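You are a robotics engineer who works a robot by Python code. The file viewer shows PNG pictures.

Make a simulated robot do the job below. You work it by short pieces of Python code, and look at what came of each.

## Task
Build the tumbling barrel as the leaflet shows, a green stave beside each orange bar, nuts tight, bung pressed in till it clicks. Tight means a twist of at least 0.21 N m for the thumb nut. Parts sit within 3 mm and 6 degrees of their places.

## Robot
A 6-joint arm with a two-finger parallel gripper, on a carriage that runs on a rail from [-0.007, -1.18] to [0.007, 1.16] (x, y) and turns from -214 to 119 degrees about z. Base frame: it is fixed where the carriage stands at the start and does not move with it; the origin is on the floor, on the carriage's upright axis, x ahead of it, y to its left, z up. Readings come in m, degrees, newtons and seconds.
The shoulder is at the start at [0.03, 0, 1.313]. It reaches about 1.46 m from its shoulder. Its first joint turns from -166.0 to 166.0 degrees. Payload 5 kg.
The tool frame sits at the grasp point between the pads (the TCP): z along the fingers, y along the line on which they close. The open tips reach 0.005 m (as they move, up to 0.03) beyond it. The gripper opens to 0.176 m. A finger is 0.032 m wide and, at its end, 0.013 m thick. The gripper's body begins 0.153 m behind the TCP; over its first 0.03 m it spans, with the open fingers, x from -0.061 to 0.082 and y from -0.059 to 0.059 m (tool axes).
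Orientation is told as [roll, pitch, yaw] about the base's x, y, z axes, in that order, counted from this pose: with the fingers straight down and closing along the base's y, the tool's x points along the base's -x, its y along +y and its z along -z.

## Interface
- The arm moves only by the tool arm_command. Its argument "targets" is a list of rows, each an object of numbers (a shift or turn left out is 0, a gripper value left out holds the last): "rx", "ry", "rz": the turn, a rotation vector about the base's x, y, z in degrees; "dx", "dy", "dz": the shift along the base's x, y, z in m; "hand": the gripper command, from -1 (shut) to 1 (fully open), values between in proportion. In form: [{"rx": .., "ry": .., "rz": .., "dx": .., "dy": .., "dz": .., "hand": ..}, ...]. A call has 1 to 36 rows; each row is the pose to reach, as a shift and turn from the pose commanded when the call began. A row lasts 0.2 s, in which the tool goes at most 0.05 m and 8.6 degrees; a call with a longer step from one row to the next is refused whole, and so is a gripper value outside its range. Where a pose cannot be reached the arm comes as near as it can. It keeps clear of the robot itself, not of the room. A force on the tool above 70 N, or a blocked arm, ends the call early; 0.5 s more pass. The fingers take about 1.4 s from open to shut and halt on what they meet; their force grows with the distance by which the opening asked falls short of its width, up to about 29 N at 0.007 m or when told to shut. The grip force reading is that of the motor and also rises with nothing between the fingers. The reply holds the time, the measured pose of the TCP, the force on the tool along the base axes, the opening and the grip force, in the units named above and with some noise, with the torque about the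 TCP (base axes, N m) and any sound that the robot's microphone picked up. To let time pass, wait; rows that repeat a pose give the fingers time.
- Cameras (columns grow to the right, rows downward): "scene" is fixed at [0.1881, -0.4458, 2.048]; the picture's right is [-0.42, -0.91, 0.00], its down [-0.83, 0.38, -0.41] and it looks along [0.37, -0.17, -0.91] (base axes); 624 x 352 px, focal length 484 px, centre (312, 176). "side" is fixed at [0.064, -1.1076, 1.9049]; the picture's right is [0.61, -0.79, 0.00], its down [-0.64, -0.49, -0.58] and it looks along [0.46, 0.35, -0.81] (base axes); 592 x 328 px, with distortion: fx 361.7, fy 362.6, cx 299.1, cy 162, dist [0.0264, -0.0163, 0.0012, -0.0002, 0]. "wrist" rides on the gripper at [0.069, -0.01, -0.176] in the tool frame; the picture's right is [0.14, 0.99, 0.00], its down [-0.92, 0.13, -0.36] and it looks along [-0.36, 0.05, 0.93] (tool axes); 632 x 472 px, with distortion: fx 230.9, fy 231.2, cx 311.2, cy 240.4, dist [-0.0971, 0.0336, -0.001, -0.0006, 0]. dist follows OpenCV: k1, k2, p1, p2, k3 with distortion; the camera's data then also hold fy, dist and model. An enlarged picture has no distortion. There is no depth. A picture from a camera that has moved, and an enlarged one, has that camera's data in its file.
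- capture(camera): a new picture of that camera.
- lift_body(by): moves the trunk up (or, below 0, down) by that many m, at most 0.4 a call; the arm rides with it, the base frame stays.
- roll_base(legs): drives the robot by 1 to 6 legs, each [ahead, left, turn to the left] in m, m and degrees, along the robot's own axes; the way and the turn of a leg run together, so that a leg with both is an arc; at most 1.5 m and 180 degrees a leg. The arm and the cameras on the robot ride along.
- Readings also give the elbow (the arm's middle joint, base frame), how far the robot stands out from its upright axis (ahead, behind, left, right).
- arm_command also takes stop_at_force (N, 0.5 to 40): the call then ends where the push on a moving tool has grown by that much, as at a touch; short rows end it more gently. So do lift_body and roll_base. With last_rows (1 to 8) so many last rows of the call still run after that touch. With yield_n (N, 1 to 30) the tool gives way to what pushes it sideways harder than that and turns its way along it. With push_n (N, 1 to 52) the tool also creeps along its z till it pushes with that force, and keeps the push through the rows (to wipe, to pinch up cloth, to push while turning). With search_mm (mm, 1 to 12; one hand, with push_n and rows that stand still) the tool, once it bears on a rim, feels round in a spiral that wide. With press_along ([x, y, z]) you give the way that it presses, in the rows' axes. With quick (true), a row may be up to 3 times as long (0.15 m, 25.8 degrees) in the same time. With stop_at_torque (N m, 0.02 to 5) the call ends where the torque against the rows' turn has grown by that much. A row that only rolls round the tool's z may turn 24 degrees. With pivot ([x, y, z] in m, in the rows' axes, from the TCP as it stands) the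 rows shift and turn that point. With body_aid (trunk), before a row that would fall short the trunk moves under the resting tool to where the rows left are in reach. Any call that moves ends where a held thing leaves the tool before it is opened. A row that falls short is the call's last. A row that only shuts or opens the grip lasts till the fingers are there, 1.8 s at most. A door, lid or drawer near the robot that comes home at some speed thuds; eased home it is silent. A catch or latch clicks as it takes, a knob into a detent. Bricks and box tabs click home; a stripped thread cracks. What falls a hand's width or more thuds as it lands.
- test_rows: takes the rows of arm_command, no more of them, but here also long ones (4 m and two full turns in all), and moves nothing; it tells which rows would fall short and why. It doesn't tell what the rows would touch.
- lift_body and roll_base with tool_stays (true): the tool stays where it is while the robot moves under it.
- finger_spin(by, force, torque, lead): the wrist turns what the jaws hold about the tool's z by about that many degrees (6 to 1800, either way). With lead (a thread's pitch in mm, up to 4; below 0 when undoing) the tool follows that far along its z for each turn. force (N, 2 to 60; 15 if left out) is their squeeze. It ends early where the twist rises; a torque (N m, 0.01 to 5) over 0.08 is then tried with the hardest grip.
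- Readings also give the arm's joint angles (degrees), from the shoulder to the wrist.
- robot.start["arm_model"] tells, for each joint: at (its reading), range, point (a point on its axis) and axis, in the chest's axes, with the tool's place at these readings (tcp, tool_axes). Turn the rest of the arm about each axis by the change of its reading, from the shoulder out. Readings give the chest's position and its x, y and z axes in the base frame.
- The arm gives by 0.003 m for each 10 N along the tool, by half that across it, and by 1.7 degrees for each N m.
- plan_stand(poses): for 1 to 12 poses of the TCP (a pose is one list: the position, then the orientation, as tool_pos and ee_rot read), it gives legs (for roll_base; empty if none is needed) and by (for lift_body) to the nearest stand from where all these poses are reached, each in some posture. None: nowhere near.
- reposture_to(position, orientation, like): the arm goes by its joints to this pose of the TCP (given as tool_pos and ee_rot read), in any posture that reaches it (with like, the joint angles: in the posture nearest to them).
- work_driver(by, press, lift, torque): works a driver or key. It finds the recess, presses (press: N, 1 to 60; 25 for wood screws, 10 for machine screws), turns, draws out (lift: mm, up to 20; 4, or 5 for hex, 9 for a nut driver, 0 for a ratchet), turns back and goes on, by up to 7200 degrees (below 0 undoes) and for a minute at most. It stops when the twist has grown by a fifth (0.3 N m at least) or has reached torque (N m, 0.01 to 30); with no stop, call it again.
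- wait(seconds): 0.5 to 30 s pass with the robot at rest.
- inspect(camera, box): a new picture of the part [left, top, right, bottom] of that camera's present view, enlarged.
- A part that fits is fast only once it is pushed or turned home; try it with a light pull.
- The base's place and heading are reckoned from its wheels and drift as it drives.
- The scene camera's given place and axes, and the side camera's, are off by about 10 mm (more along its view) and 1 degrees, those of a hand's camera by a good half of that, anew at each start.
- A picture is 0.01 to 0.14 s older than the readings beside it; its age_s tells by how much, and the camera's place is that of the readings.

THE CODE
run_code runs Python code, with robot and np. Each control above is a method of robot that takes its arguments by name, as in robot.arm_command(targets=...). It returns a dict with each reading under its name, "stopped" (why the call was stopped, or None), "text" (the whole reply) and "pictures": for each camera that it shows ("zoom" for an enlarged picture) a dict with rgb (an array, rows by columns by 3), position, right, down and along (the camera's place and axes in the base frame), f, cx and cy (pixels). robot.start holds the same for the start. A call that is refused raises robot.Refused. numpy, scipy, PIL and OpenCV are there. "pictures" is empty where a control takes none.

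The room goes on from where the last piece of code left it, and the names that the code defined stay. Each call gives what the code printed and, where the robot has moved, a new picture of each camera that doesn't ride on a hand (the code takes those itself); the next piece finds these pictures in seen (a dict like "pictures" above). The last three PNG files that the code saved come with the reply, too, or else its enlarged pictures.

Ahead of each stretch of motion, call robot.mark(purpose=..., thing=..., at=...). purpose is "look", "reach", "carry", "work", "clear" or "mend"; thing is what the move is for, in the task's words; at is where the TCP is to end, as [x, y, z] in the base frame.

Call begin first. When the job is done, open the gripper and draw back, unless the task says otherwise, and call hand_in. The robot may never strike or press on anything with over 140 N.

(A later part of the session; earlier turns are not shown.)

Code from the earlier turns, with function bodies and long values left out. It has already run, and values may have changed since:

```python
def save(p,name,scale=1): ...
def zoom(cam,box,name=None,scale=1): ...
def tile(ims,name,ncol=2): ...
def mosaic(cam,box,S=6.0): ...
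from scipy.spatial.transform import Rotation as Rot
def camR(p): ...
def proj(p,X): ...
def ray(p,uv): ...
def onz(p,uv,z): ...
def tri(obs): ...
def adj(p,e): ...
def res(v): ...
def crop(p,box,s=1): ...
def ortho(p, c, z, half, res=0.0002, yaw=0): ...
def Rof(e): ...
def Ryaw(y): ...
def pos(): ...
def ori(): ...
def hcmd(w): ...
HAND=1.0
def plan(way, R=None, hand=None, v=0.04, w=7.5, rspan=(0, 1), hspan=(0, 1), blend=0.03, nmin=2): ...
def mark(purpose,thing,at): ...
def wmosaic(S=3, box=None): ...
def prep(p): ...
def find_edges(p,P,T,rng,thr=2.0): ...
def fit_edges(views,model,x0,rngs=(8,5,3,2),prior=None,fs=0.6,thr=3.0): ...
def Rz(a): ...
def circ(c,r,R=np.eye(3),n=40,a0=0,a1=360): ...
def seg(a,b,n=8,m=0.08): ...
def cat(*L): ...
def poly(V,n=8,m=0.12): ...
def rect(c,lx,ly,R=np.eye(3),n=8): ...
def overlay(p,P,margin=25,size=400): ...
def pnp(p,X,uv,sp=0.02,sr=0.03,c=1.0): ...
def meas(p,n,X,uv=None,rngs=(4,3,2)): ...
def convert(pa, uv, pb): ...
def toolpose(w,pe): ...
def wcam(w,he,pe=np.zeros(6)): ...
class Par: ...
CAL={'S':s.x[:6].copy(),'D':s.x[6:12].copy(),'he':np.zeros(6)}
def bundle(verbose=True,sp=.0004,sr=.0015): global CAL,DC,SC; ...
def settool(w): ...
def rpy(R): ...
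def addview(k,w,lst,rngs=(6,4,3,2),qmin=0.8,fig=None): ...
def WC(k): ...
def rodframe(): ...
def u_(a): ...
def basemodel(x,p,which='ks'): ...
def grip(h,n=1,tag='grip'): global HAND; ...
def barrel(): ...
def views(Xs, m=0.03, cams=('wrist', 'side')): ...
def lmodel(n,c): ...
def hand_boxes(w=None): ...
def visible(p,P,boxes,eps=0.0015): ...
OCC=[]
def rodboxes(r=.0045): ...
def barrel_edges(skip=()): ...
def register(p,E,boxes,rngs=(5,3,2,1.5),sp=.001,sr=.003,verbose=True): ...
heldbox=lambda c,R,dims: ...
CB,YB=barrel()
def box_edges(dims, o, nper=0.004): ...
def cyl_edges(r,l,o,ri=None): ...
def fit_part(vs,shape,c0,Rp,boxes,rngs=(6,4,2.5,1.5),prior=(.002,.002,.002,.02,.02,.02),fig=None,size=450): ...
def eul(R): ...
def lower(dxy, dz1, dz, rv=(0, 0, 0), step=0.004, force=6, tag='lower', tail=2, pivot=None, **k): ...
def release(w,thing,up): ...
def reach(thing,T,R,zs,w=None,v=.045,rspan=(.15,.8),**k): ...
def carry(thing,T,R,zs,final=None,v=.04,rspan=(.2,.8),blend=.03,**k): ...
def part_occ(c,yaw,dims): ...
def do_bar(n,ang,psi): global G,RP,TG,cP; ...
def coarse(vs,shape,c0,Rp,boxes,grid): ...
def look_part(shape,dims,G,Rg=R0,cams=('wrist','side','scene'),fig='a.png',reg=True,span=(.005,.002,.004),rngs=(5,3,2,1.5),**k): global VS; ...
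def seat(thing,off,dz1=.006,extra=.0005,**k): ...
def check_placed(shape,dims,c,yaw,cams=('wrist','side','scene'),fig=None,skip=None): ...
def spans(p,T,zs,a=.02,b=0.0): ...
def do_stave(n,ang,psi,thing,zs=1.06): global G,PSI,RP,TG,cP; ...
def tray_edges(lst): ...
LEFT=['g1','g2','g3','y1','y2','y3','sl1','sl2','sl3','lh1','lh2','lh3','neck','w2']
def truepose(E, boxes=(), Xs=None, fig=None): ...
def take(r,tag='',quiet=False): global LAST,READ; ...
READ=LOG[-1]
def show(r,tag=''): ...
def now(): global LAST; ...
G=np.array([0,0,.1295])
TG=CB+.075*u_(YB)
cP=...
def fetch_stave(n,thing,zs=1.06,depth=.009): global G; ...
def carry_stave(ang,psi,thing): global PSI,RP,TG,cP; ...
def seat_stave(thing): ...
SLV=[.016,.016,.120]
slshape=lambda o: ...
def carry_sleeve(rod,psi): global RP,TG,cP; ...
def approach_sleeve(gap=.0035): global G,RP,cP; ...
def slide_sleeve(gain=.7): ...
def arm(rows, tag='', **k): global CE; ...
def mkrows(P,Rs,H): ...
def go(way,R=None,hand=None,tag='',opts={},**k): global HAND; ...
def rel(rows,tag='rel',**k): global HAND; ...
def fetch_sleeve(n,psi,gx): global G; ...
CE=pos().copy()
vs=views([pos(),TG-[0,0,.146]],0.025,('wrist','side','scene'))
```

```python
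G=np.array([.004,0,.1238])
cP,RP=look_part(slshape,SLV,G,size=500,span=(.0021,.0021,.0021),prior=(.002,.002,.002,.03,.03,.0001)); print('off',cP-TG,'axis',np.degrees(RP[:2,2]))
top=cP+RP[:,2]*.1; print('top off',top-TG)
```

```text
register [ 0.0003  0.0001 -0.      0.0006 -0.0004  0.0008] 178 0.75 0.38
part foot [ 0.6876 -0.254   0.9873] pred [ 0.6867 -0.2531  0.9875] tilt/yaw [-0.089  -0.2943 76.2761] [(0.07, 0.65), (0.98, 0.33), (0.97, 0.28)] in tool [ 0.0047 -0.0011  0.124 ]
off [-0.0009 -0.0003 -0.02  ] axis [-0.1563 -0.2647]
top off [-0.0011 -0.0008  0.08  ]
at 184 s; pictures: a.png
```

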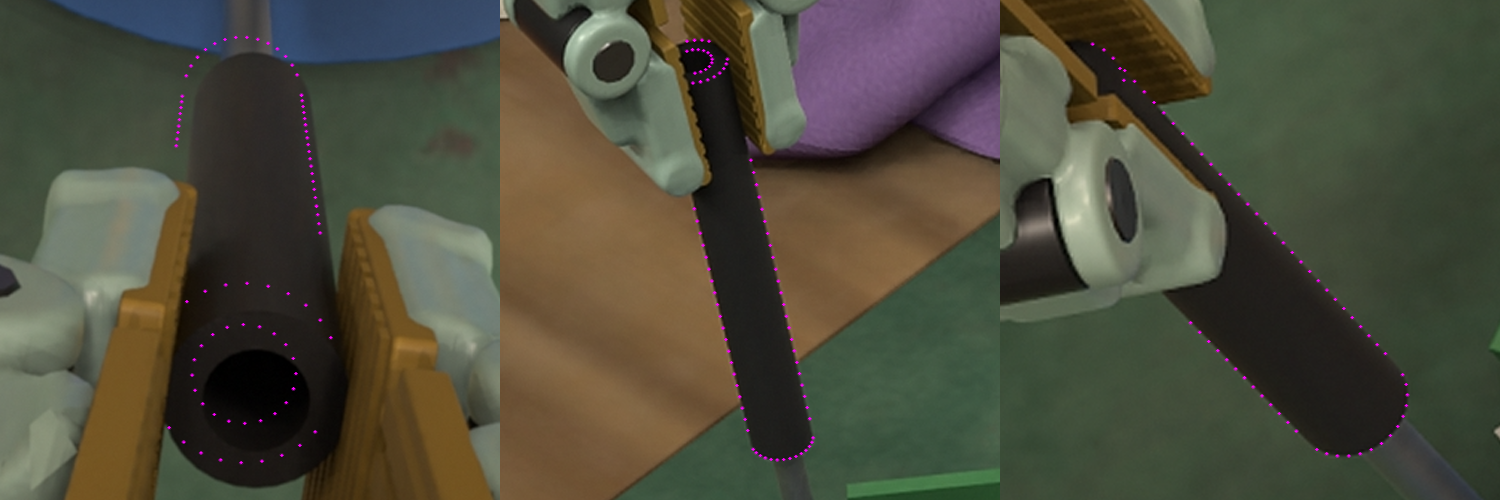

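```python
def locate_barrel(rods=('rodA','rodB','rodC'),extra=(),cams=('side','scene'),fig='a.png',update=False,plate=True):
    CB,YB=barrel()
    vs=views([CB+.12*u_(a) for a in range(0,360,45)]+[CAL[n] for n in('rodA','rodB','rodC')],.005,cams)
    x0=[CB[0],CB[1],YB,.05,CB[2]+.020,.0207,.075,CB[2]+.022,.0116,.0807]
    E=cat(basemodel(x0,None,'s'),circ(CB,.1196,n=140),*[circ(CAL[n],.003,n=40) for n in rods]); B=hand_boxes()+rodboxes()+OCC+list(extra)
    ok={id(p):visible(p,E[0],B) for p in vs}
    def m(x,p):
        R=Rz(x[2]); return (E[0][ok[id(p)]]-CB)@R.T+CB+[x[0],x[1],0],E[1][ok[id(p)]]@R.T
    x,q=fit_edges(vs,m,[0,0,0],rngs=(4,2.5,1.5),prior=[.003,.003,1]); print('barrel moved',x,q)
    if fig: tile([overlay(p,m(x,p)[0],size=700) for p in vs],fig,2)
    return x
x=locate_barrel()
```

```text
barrel moved [-0.0002 -0.0001  0.0245] [(0.78, 0.15), (0.79, 0.21)]
at 184 s; pictures: a.png
```

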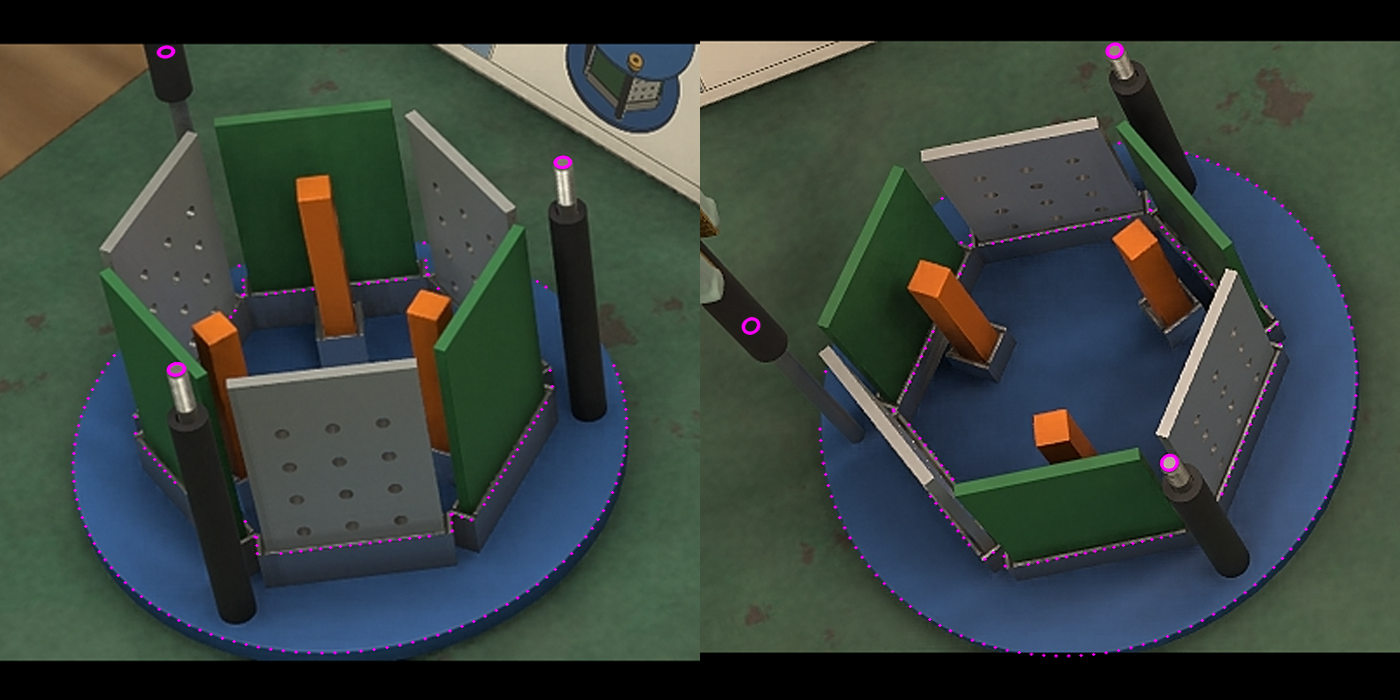

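```python
tot=cP[2]-CB[2]; z0=pos()[2]; mark('carry','sleeve',pos()-[0,0,tot])
zs=[.003,.008]+list(np.linspace(.008,tot-.006,13)[1:])+[tot-.003,tot,tot+.0005]
rel([[.0007,.0005,-z] for z in zs],stop_at_force=10,tag='slide'); print('went',z0-pos()[2],'of',tot)
vs=views([pos(),TG-[0,0,.146]],0.025,('wrist','side','scene')); tile([v['rgb'] for v in vs],'b.png',3)
# the lid, for the next step
ims=[]
for cam in('side','scene'):
    v=views([CAL['neck']+.13*u_(a)-[0,0,.03] for a in range(0,360,45)],.005,(cam,))[0]; ims.append(v['rgb'])
v=views([np.r_[CAL['neck'][:2],.868]+.12*u_(200)],.02,('side','scene')); ims+=[x['rgb'] for x in v]
tile(ims,'a.png',2)
```

```text
slide t 184.7 pos [0.6897, -0.25, 1.1101] rot [0.3, -0.3, 76.2] F [0.4, 0.1, 0.4] T [0.0, -0.01, 0.01] open 0.0145 grip 28.5
   > stopped in row 3: the force on the tool changed by as much as was asked; the commanded pose now lies on the row's line, as far along as the tool got
went 0.0014763794670038521 of 0.12627617184267204
at 185 s; pictures: scene, side, b.png, a.png
```

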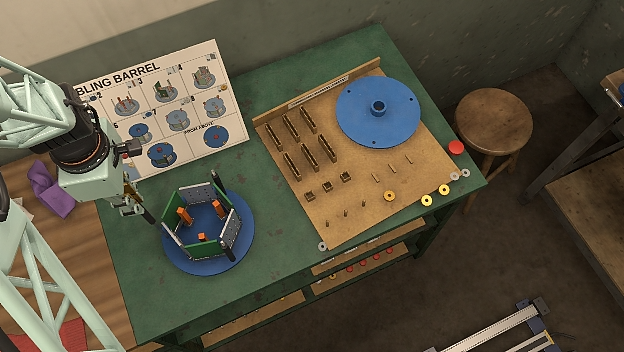

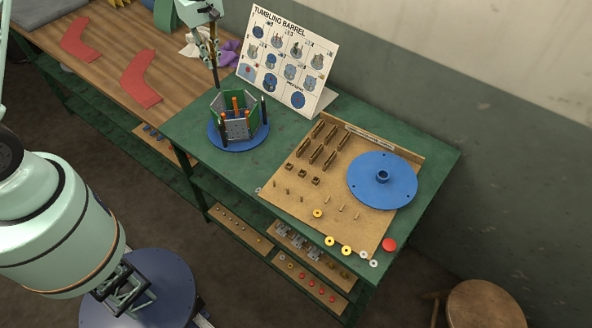

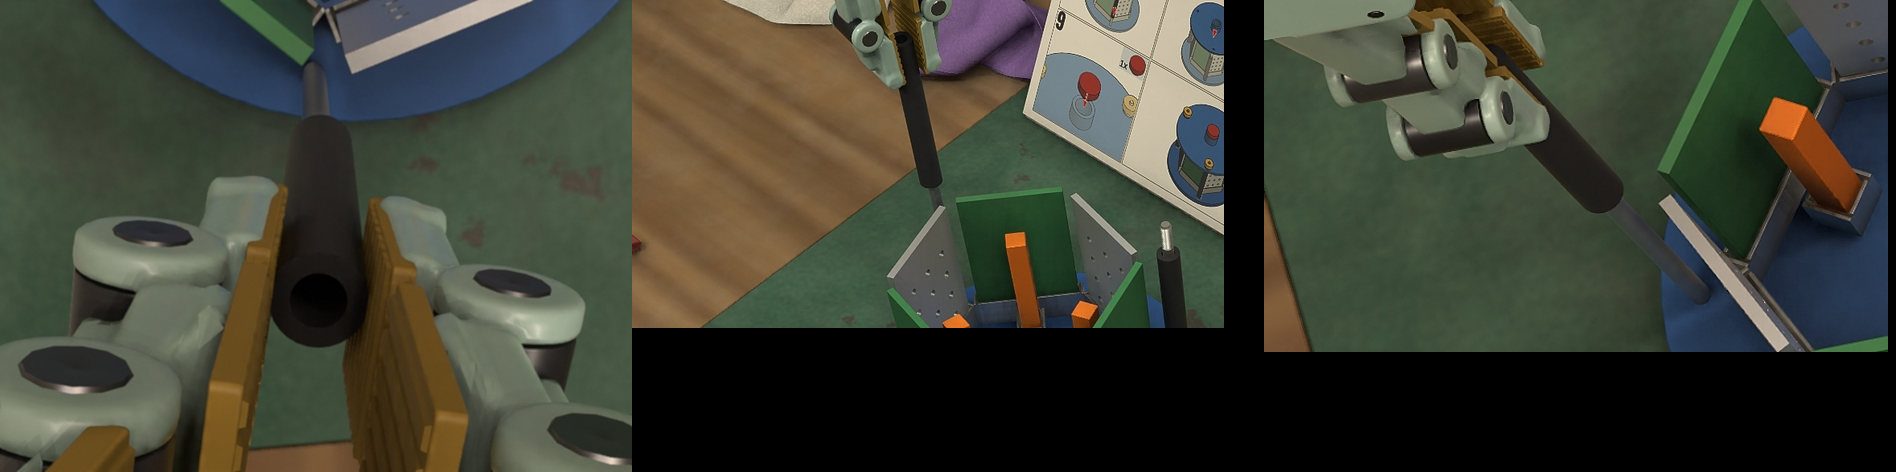

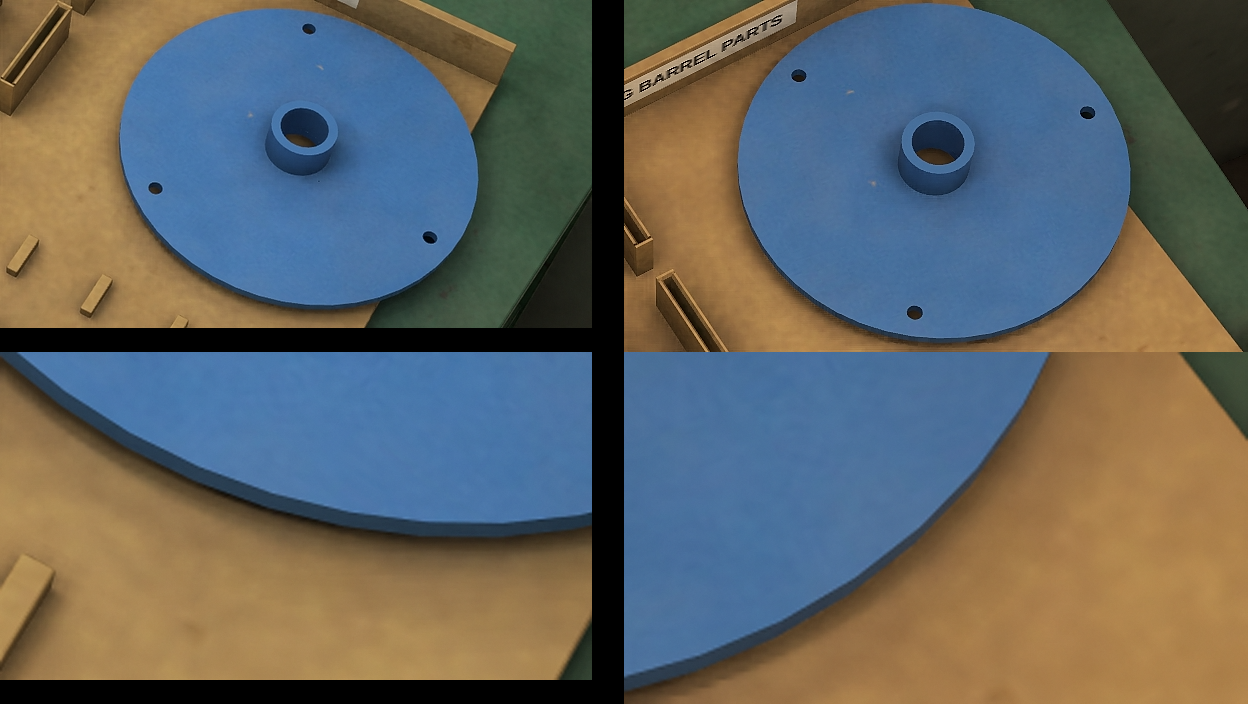

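```python
cP,RP=look_part(slshape,SLV,G,cams=('side','scene'),size=500,span=(.0021,.0021,.0021),prior=(.002,.002,.002,.03,.03,.0001),fig=None); print('off',cP-TG,'axis',np.degrees(RP[:2,2]))
vs=views([cP,cP-[0,0,.03]],.012,('wrist','side','scene'))
def shank(x,p):
    c=np.array([x[0],x[1],cP[2]-.045]); P,T=cyl_edges(x[2],.035,np.array(p['position'])-c); return P[:16]+c,T[:16]
x,q=fit_edges(vs[1:],shank,[TG[0],TG[1],.004],rngs=(3,2,1.5)); print('shank',x,q,'foot-shank',cP[:2]-x[:2])
ims=[overlay(p,np.vstack([shank(x,p)[0],circ(cP,.008)[0]]),size=500) for p in vs]
v=views([CAL['rodB'],CAL['rodB']-[0,0,.03]],.008,('side','scene'))
ims+=[overlay(p,np.array([CAL['rodB']-[0,0,z]+.004*np.array(p['right']) for z in np.arange(0,.031,.005)]),size=500) for p in v]
tile(ims,'a.png',3)
```

```text
part foot [ 0.6877 -0.2537  0.9871] pred [ 0.6882 -0.2543  0.986 ] tilt/yaw [ 0.6149 -0.0622 76.1523] [(0.97, 0.28), (1.0, 0.24)] in tool [0.0035 0.0006 0.1228]
off [-0.0007  0.     -0.0202] axis [ 0.5821 -0.2075]
shank [ 0.6882 -0.2537  0.004 ] [(0.12, 1.17), (0.69, 0.13)] foot-shank [-0.0005  0.0001]
at 185 s; pictures: a.png
```

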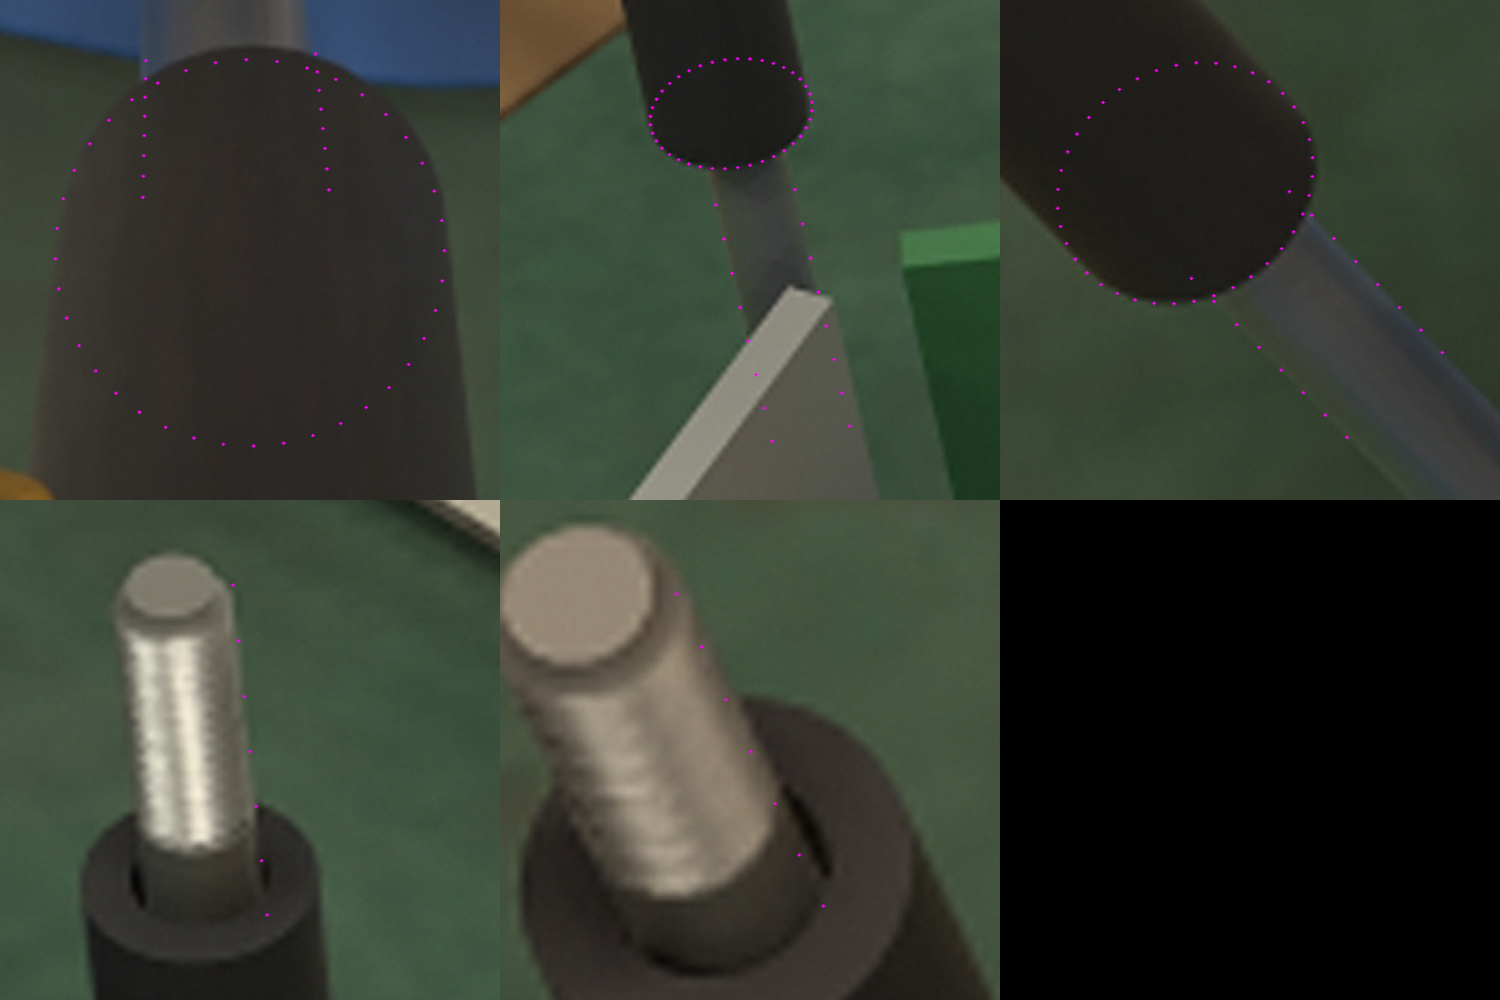

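```python
tot=cP[2]-CB[2]; z0=pos()[2]; mark('carry','sleeve',pos()-[0,0,tot])
zs=[-.001,-.001,.001,.004,.008]+list(np.linspace(.008,tot-.006,13)[1:])+[tot-.003,tot,tot+.0005]
rel([[.0007,0,-z] for z in zs],stop_at_force=10,tag='slide'); print('went',z0-pos()[2],'of',tot)
vs=views([pos(),TG-[0,0,.146]],0.025,('wrist','side','scene')); tile([v['rgb'] for v in vs],'b.png',3)
```

```text
slide t 186.3 pos [0.6896, -0.2499, 1.1101] rot [0.3, -0.3, 76.2] F [0.7, 0.1, -0.4] T [0.02, -0.02, -0.01] open 0.0145 grip 29.0
   > stopped in row 6: the force on the tool changed by as much as was asked; the commanded pose now lies on the row's line, as far along as the tool got
went -2.6789717025632598e-05 of 0.12603500978564508
at 186 s; pictures: scene, side, b.png
```

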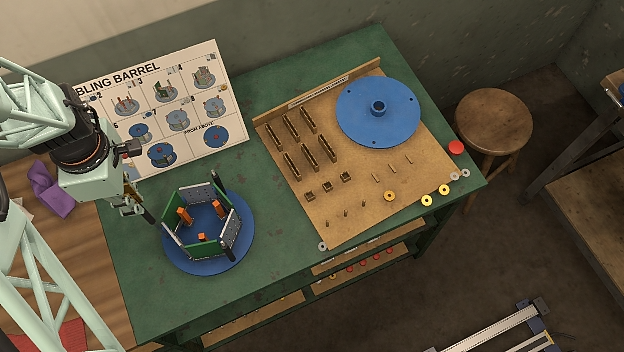

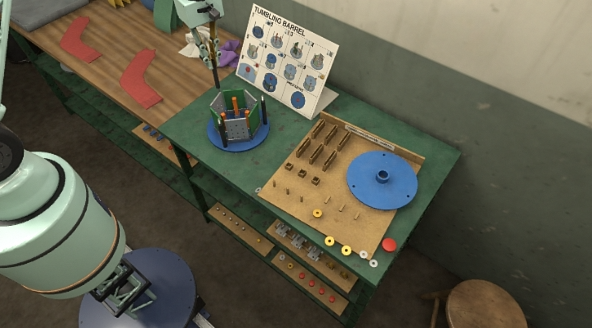

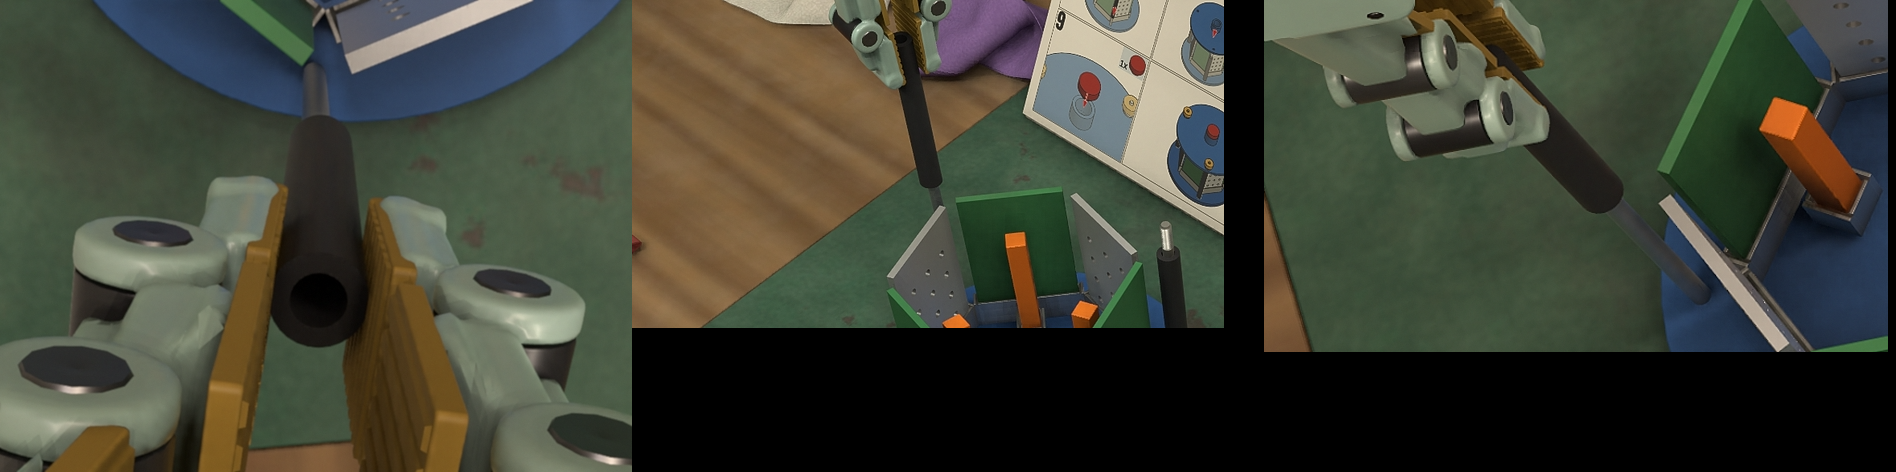

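```python
mark('mend','sleeve',pos()-[0,0,.126]); z0=pos()[2]
r=rel([[0,0,0]]*3,push_n=9,search_mm=2,tag='search'); print('went',z0-pos()[2])
cP,RP=look_part(slshape,SLV,G,cams=('side','scene'),size=500,span=(.0021,.0021,.0021),prior=(.002,.002,.002,.03,.03,.0001)); print('off',cP-TG,'axis',np.degrees(RP[:2,2]))
```

```text
search t 196.0 pos [0.6899, -0.2504, 1.0295] rot [0.8, -0.6, 76.4] F [0.0, 0.1, -0.4] T [-0.01, -0.03, 0.02] open 0.0145 grip 28.1
   > mean force: [-0.03, 0.44, 1.48]
   > the tool went since the first touch: [0.0002, -0.0006, -0.0803]
went 0.08025624174810253
part foot [ 0.688  -0.2531  0.9073] pred [ 0.6875 -0.2527  0.9058] tilt/yaw [ 0.4191 -0.7682 76.1528] [(0.98, 0.36), (0.98, 0.24)] in tool [ 0.0043 -0.0006  0.1223]
off [-0.0005  0.0005 -0.1   ] axis [ 0.2231 -0.8461]
at 196 s; pictures: scene, side, a.png
```

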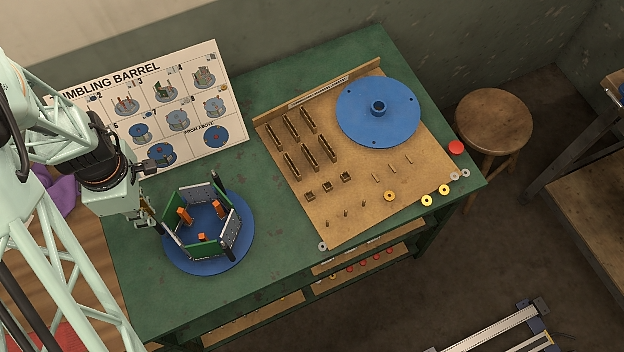

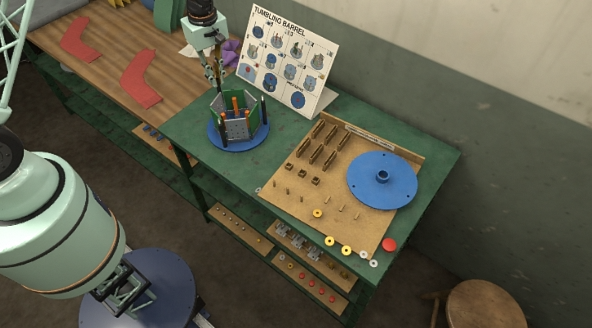

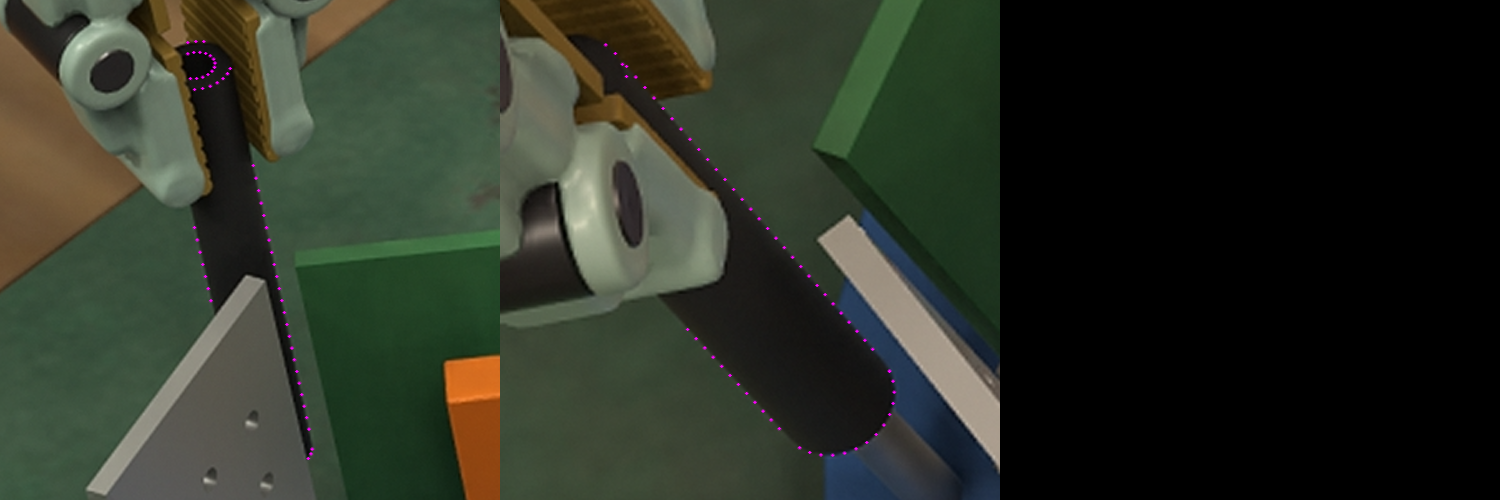

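```python
tot=cP[2]-CB[2]; z0=pos()[2]; mark('carry','sleeve',pos()-[0,0,tot])
zs=[.002,.006]+list(np.linspace(.006,tot-.006,6)[1:])+[tot-.003,tot,tot+.0005]
rel([[0,.0008*min(1,z/.006),-z,-.6*min(1,z/.006),0,0] for z in zs],stop_at_force=10,tag='slide'); print('went',z0-pos()[2],'of',tot)
vs=views([pos(),TG-[0,0,.146]],0.025,('wrist','side','scene')); tile([v['rgb'] for v in vs],'b.png',3)
```

```text
slide t 198.9 pos [0.6878, -0.2498, 0.9844] rot [0.2, 0.2, 76.2] F [1.0, -0.9, 2.2] T [-0.11, 0.02, 0.04] open 0.0145 grip 28.8
   err [-1.7 -0.4  1.4]
went 0.04531792803699375 of 0.04622699955884202
at 199 s; pictures: scene, side, b.png
```

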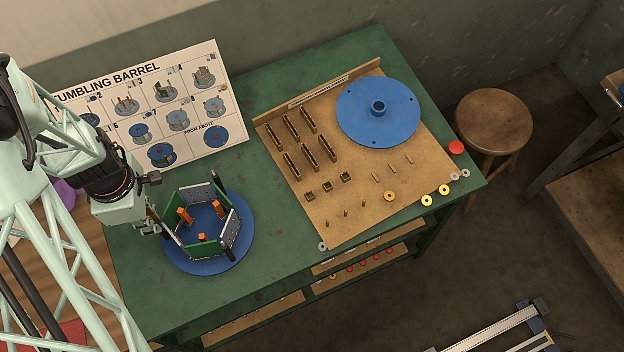

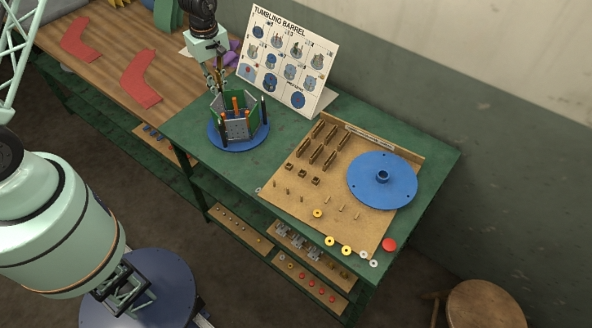

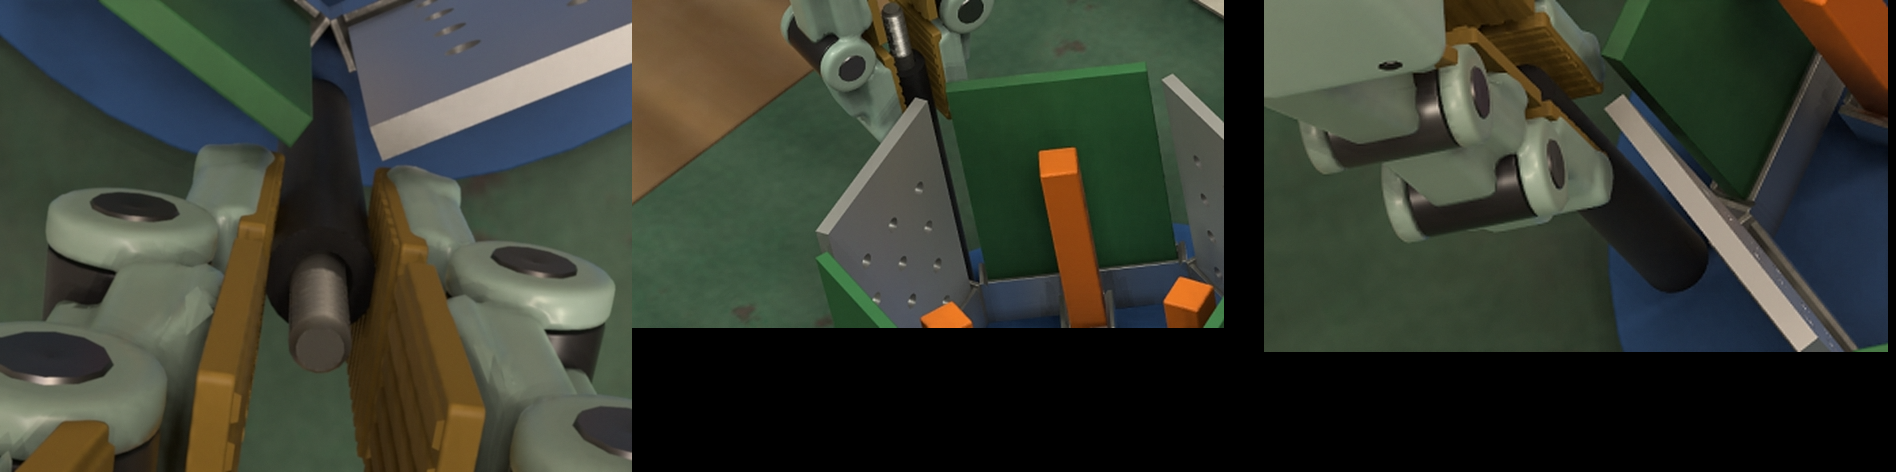

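```python
release(.03,'sleeve',.075); part_occ(np.r_[TG[:2],CB[2]],0,[.015,.015,.12]); CE=pos().copy()
d=CAL['lh1']-CAL['neck']; LY=np.mean([(np.degrees(np.arctan2(*(CAL[n]-CAL['neck'])[[1,0]]))+360)%120 for n in('lh1','lh2','lh3')]); print(LY)
F=np.r_[CAL['neck'][:2],CAL['lh1'][2]+.0315]; T=F+[0,0,.036]
mark('reach','lid',F); p=pos(); zs=1.06
go([[p[0],p[1],zs],[.70,-.5,zs],[T[0],T[1],1.01],T],Ryaw(LY),hcmd(.07),rspan=(.1,.8),hspan=(.25,.7),v=.048,blend=.035)
def lid_edges(c,R):   # c: centre of the plate's top
    P,T=cat(circ([0,0,0],.1198,n=90),circ([0,0,.025],.022,n=36),circ([0,0,.025],.0158,n=30),*[circ(.104*u_(a),.0046,n=24) for a in(0,120,240)])
    return c+P@R.T,T@R.T
cL=np.r_[CAL['neck'][:2],CAL['lh1'][2]]
tp,tR=truepose(cat(lid_edges(cL,Rz(LY)),tray_edges(['w2'])),fig='a.png')
```

```text
open t 199.4 pos [0.6883, -0.2506, 0.9829] rot [0.8, 0.3, 76.3] F [-0.7, 0.0, -0.3] T [-0.01, 0.02, 0.02] open 0.0298 grip 0.1
   > mean force: [0.25, 0.13, 0.93]
25.36946692570433
go(20) t 203.8 pos [0.7832, -0.9146, 0.9431] rot [0.0, -0.3, 25.6] F [0.3, 0.0, 0.0] T [-0.01, 0.02, -0.02] open 0.0704 grip 0.0
   err [1.6 0.2 1. ]
register [-0.0009 -0.001   0.0003  0.0006  0.0011  0.0003] 159 0.99 0.28
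true [ 0.7827 -0.9144  0.9422] [-0.0461  0.0805 25.3686] cam [ 0.7835 -0.914   0.9425] [-0.105   0.0358 25.3498]
at 204 s; pictures: scene, side, a.png
```

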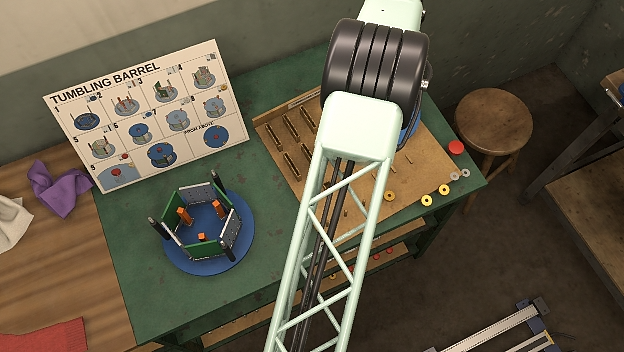

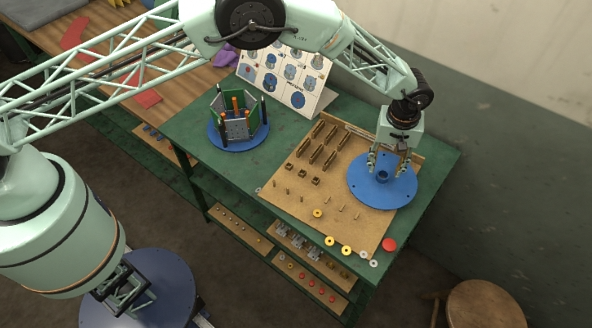

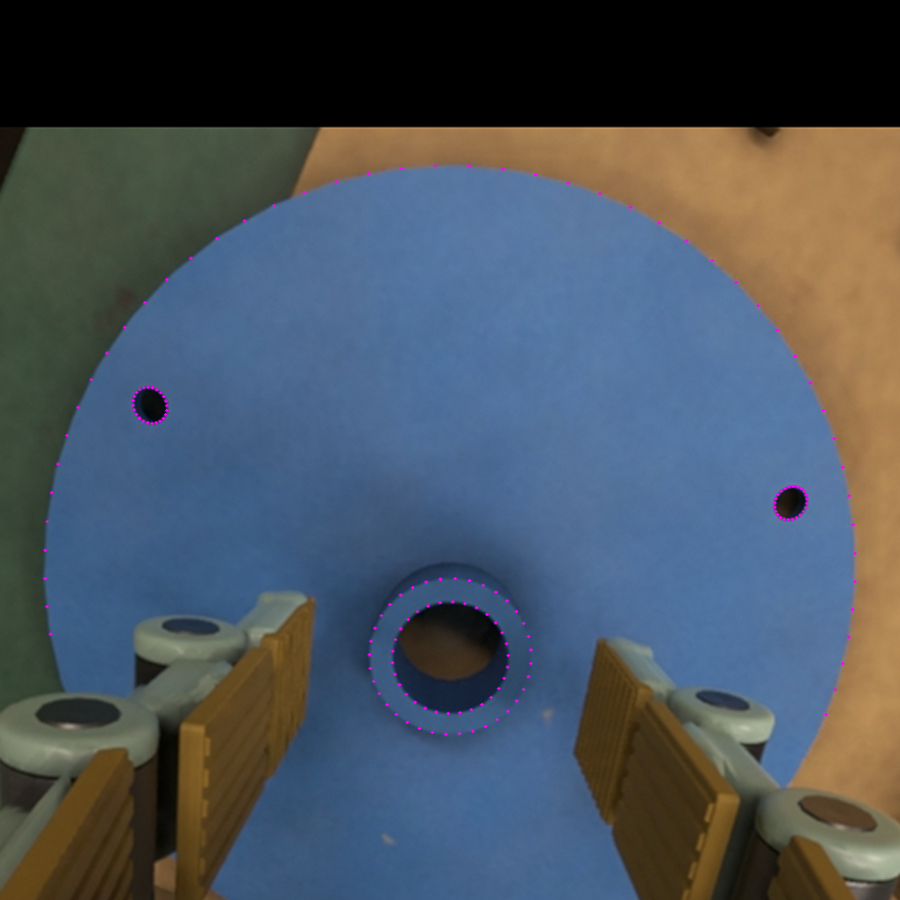

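```python
W5=wmosaic(3); settool(W5); W5c,_=register(wcam(W5,CAL['he']),cat(lid_edges(cL,Rz(LY)),tray_edges(['w2'])),hand_boxes(),sp=.001,sr=.002)
vs=views([CB+.12*u_(a) for a in range(0,360,45)]+[CAL[n] for n in('rodA','rodB','rodC')],.005,('side','scene'))
ims=[]
items=[('bar%d'%i,CB+.05*u_(YB+120*i)+[0,0,.1],YB+120*i,(.0137,.0137)) for i in range(3)]+[('stave%d'%i,CB+.075*u_(YB+60*i)+[0,0,.1195],YB+60*i+90,(.074,.005)) for i in range(6)]
for n,c,yw,(lx,ly) in items:
    v=views([c],.045 if lx>.02 else .02,('side','scene'))
    m=lambda x,p: rect(x[:3],lx,ly,Rz(x[3]),10)
    x,q=fit_edges(v,m,np.r_[c,yw],rngs=(5,3,2,1.5),prior=[.003,.003,.003,3]); print(n,((x[:3]-c)*1e3).round(1),round(x[3]-yw,1),q)
for n in('rodA','rodB','rodC'):
    c=np.r_[CAL[n][:2],.981]; v=views([c],.02,('side','scene'))
    x,q=fit_edges(v,lambda x,p:circ(x,.008),c,rngs=(4,3,2,1.5),prior=[.003]*3); print('sleeve',n,((x-c)*1e3).round(1),q)
tile([v['rgb'] for v in vs],'a.png',2); save(W5,'b.png',.6)
```

```text
register [-0.001  -0.0013  0.0003  0.0014  0.0008  0.0007] 159 1.0 0.21
bar0 [-0.3 -0.4  0.1] 0.1 [(0.8, 0.45), (1.0, 0.39)]
bar1 [-0.1  0.  -0.2] 0.1 [(1.0, 0.31), (0.95, 0.33)]
bar2 [-0.5 -0.   0.1] 0.2 [(0.97, 0.16), (0.95, 0.33)]
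stave0 [-0.4 -0.1 -0.2] 0.1 [(0.78, 0.22), (0.78, 0.38)]
stave1 [ 0.2 -0.2 -0.1] -0.1 [(1.0, 0.15), (1.0, 0.21)]
stave2 [ 0.3  0.3 -0.3] 0.1 [(0.97, 0.16), (0.8, 0.34)]
stave3 [-0.  -0.1  0.1] 0.0 [(1.0, 0.17), (1.0, 0.1)]
stave4 [-0.2 -0.   0.2] -0.3 [(1.0, 0.06), (1.0, 0.47)]
stave5 [-0.  -0.1  0. ] 0.8 [(0.25, 0.14), (0.28, 0.12)]
sleeve rodA [-0.8 -0.1  0.2] [(0.85, 0.31), (0.75, 0.37)]
sleeve rodB [-0.6 -0.2  0.3] [(0.85, 0.28), (0.85, 0.33)]
sleeve rodC [-0.6 -0.2  0.3] [(0.93, 0.22), (0.82, 0.21)]
at 204 s; pictures: a.png, b.png
```

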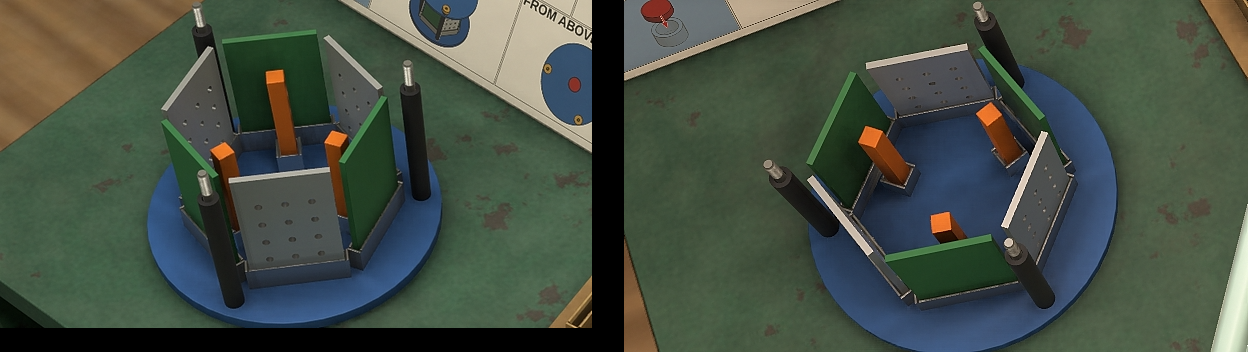

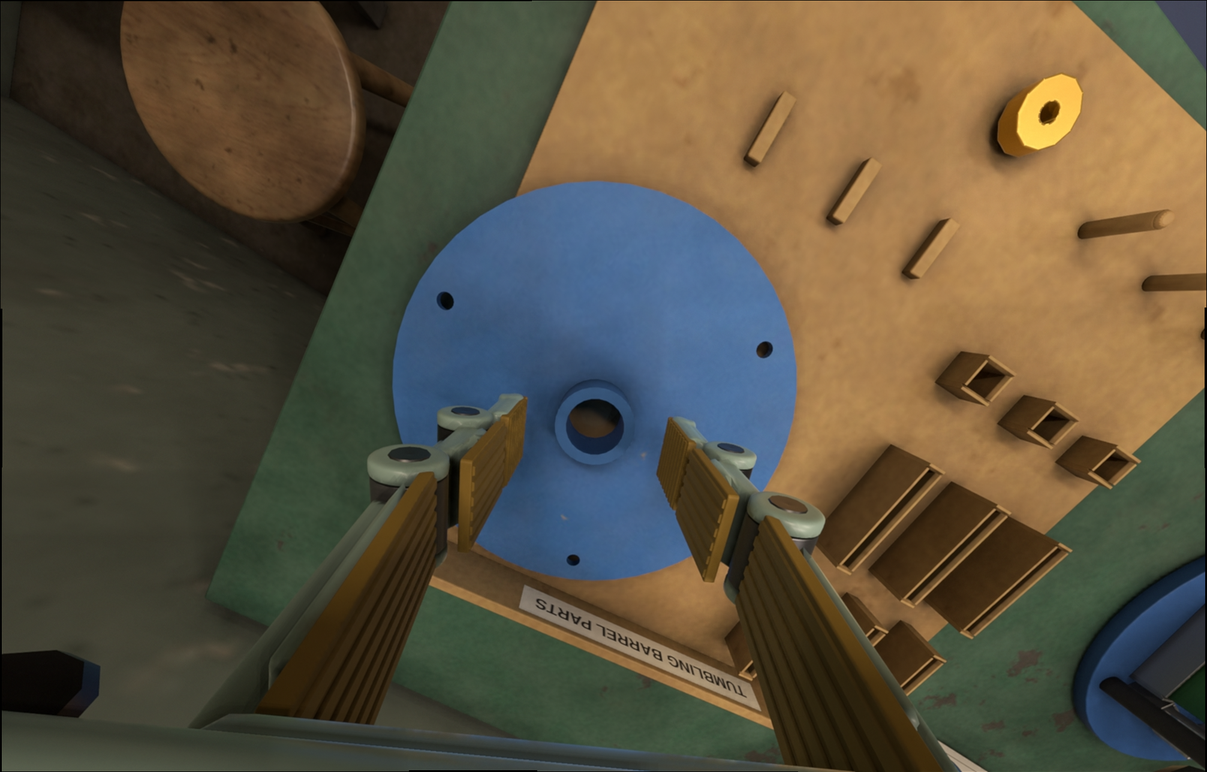

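```python
c=CB+.075*u_(YB+300)+[0,0,.1195]; yw=YB+390
v=views([c,c-[0,0,.12]],.045,('side','scene'))
m=lambda x,p: rect(x[:3],.074,.005,Rz(x[3]),10)
for d in(-.003,.003):
    x,q=fit_edges(v,m,np.r_[c+d*u_(YB+300),yw],rngs=(5,3,2,1.5),prior=[.003,.003,.003,3]); print(((x[:3]-c)*1e3).round(1),round(x[3]-yw,1),q)
P=np.vstack([rect(c,.074,.005,Rz(yw),10)[0],rect(c-[0,0,.0975],.074,.005,Rz(yw),10)[0]])
tile([overlay(p,P,size=700) for p in v],'a.png',2)
```

```text
[-3.   0.5  0. ] 0.1 [(1.0, 0.07), (1.0, 0.17)]
[ 3.1 -1.6 -2.6] 0.1 [(0.3, 0.22), (0.3, 0.16)]
at 204 s; pictures: a.png
```

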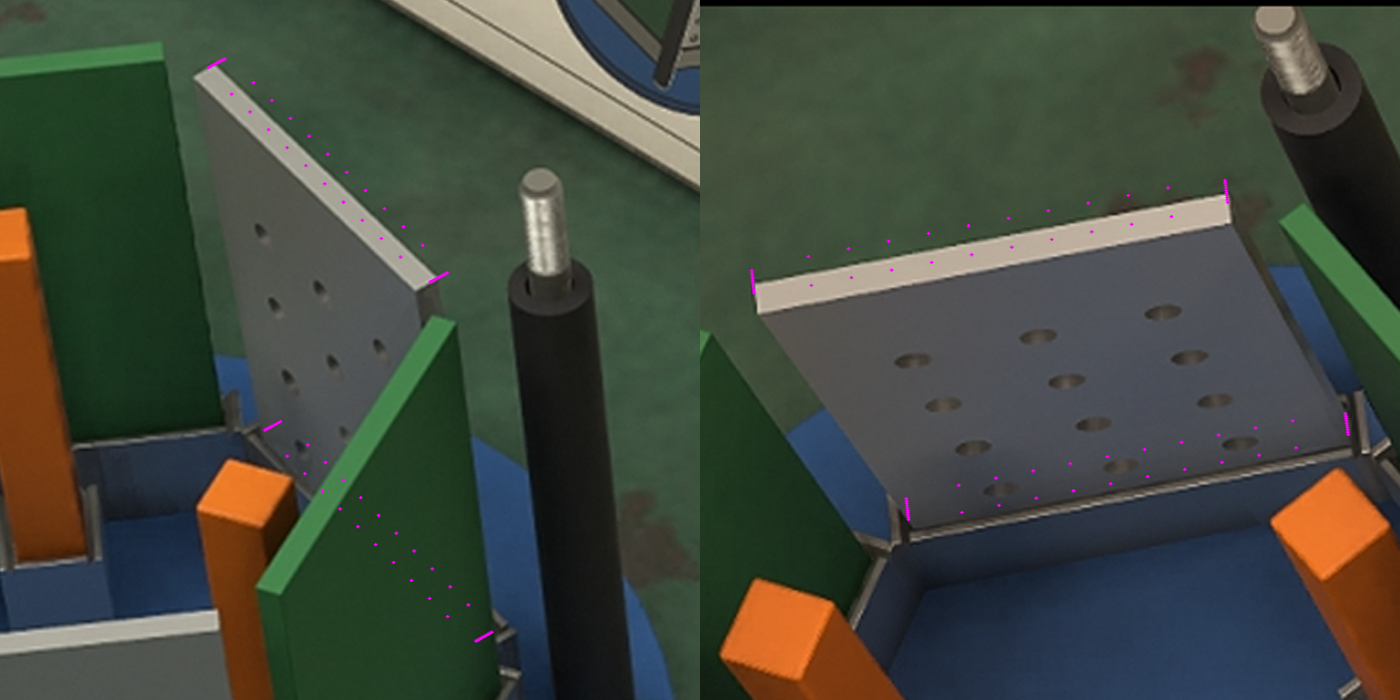

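```python
d=F-(CE+tp-pos()); mark('reach','lid',F)
rel([d*[.6,.6,.3],d*[1,1,.7],d*[1,1,.93],d])
grip(-1); now()
GL=ori().T@(cL-pos()); print('GL',GL)
mark('carry','lid',np.r_[CB[:2],.987+GL[2]])
rel([[0,0,z] for z in(.003,.008,.015,.025,.037)],tag='lift')
def look_lid(cams=('wrist','side','scene'),fig='a.png',span=.002,reg=False):
    now(); c0=pos()+ori()@GL; Rp=ori()@RL
    vs=views([c0+.12*u_(a) for a in range(0,360,45)],.008,cams); B=hand_boxes()
    E=lid_edges(np.zeros(3),np.eye(3))
    c,R,q=fit_part(vs,lambda o:E,c0,Rp,B,fig=fig,rngs=(6,4,2.5,1.5),prior=(.003,.003,.003,.03,.03,.03),size=600)
    print('lid',c,'pred',c0,'angles',eul(R),q); return c,R,vs
RL=ori().T@Rz(LY)
c,R,vs=look_lid(('wrist','side'))
```

```text
rel t 205.1 pos [0.7823, -0.9148, 0.9078] rot [-0.3, -0.4, 25.5] F [-0.8, 0.6, 0.2] T [0.01, -0.02, -0.03] open 0.0704 grip 0.1
   err [ 0.1 -0.8  1.9]
grip t 206.2 pos [0.7826, -0.9149, 0.9073] rot [-0.3, -0.4, 25.5] F [0.5, 0.4, -0.6] T [0.04, -0.04, 0.01] open 0.044 grip 28.7
   > mean force: [0.04, -0.14, -0.02]
GL [0.0008 0.0012 0.0332]
lift t 208.2 pos [0.7829, -0.9162, 0.9454] rot [-0.4, -0.4, 25.5] F [-0.3, 0.1, -0.1] T [0.03, -0.03, 0.0] open 0.0003 grip 16.9
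   err [ 0.2 -1.6  0.6]
lid [ 0.7827 -0.915   0.9096] pred [ 0.7817 -0.9152  0.9108] angles [ 1.2254  0.9694 25.4872] [(0.1, 0.48), (0.07, 0.58)]
at 208 s; pictures: scene, side, a.png
```

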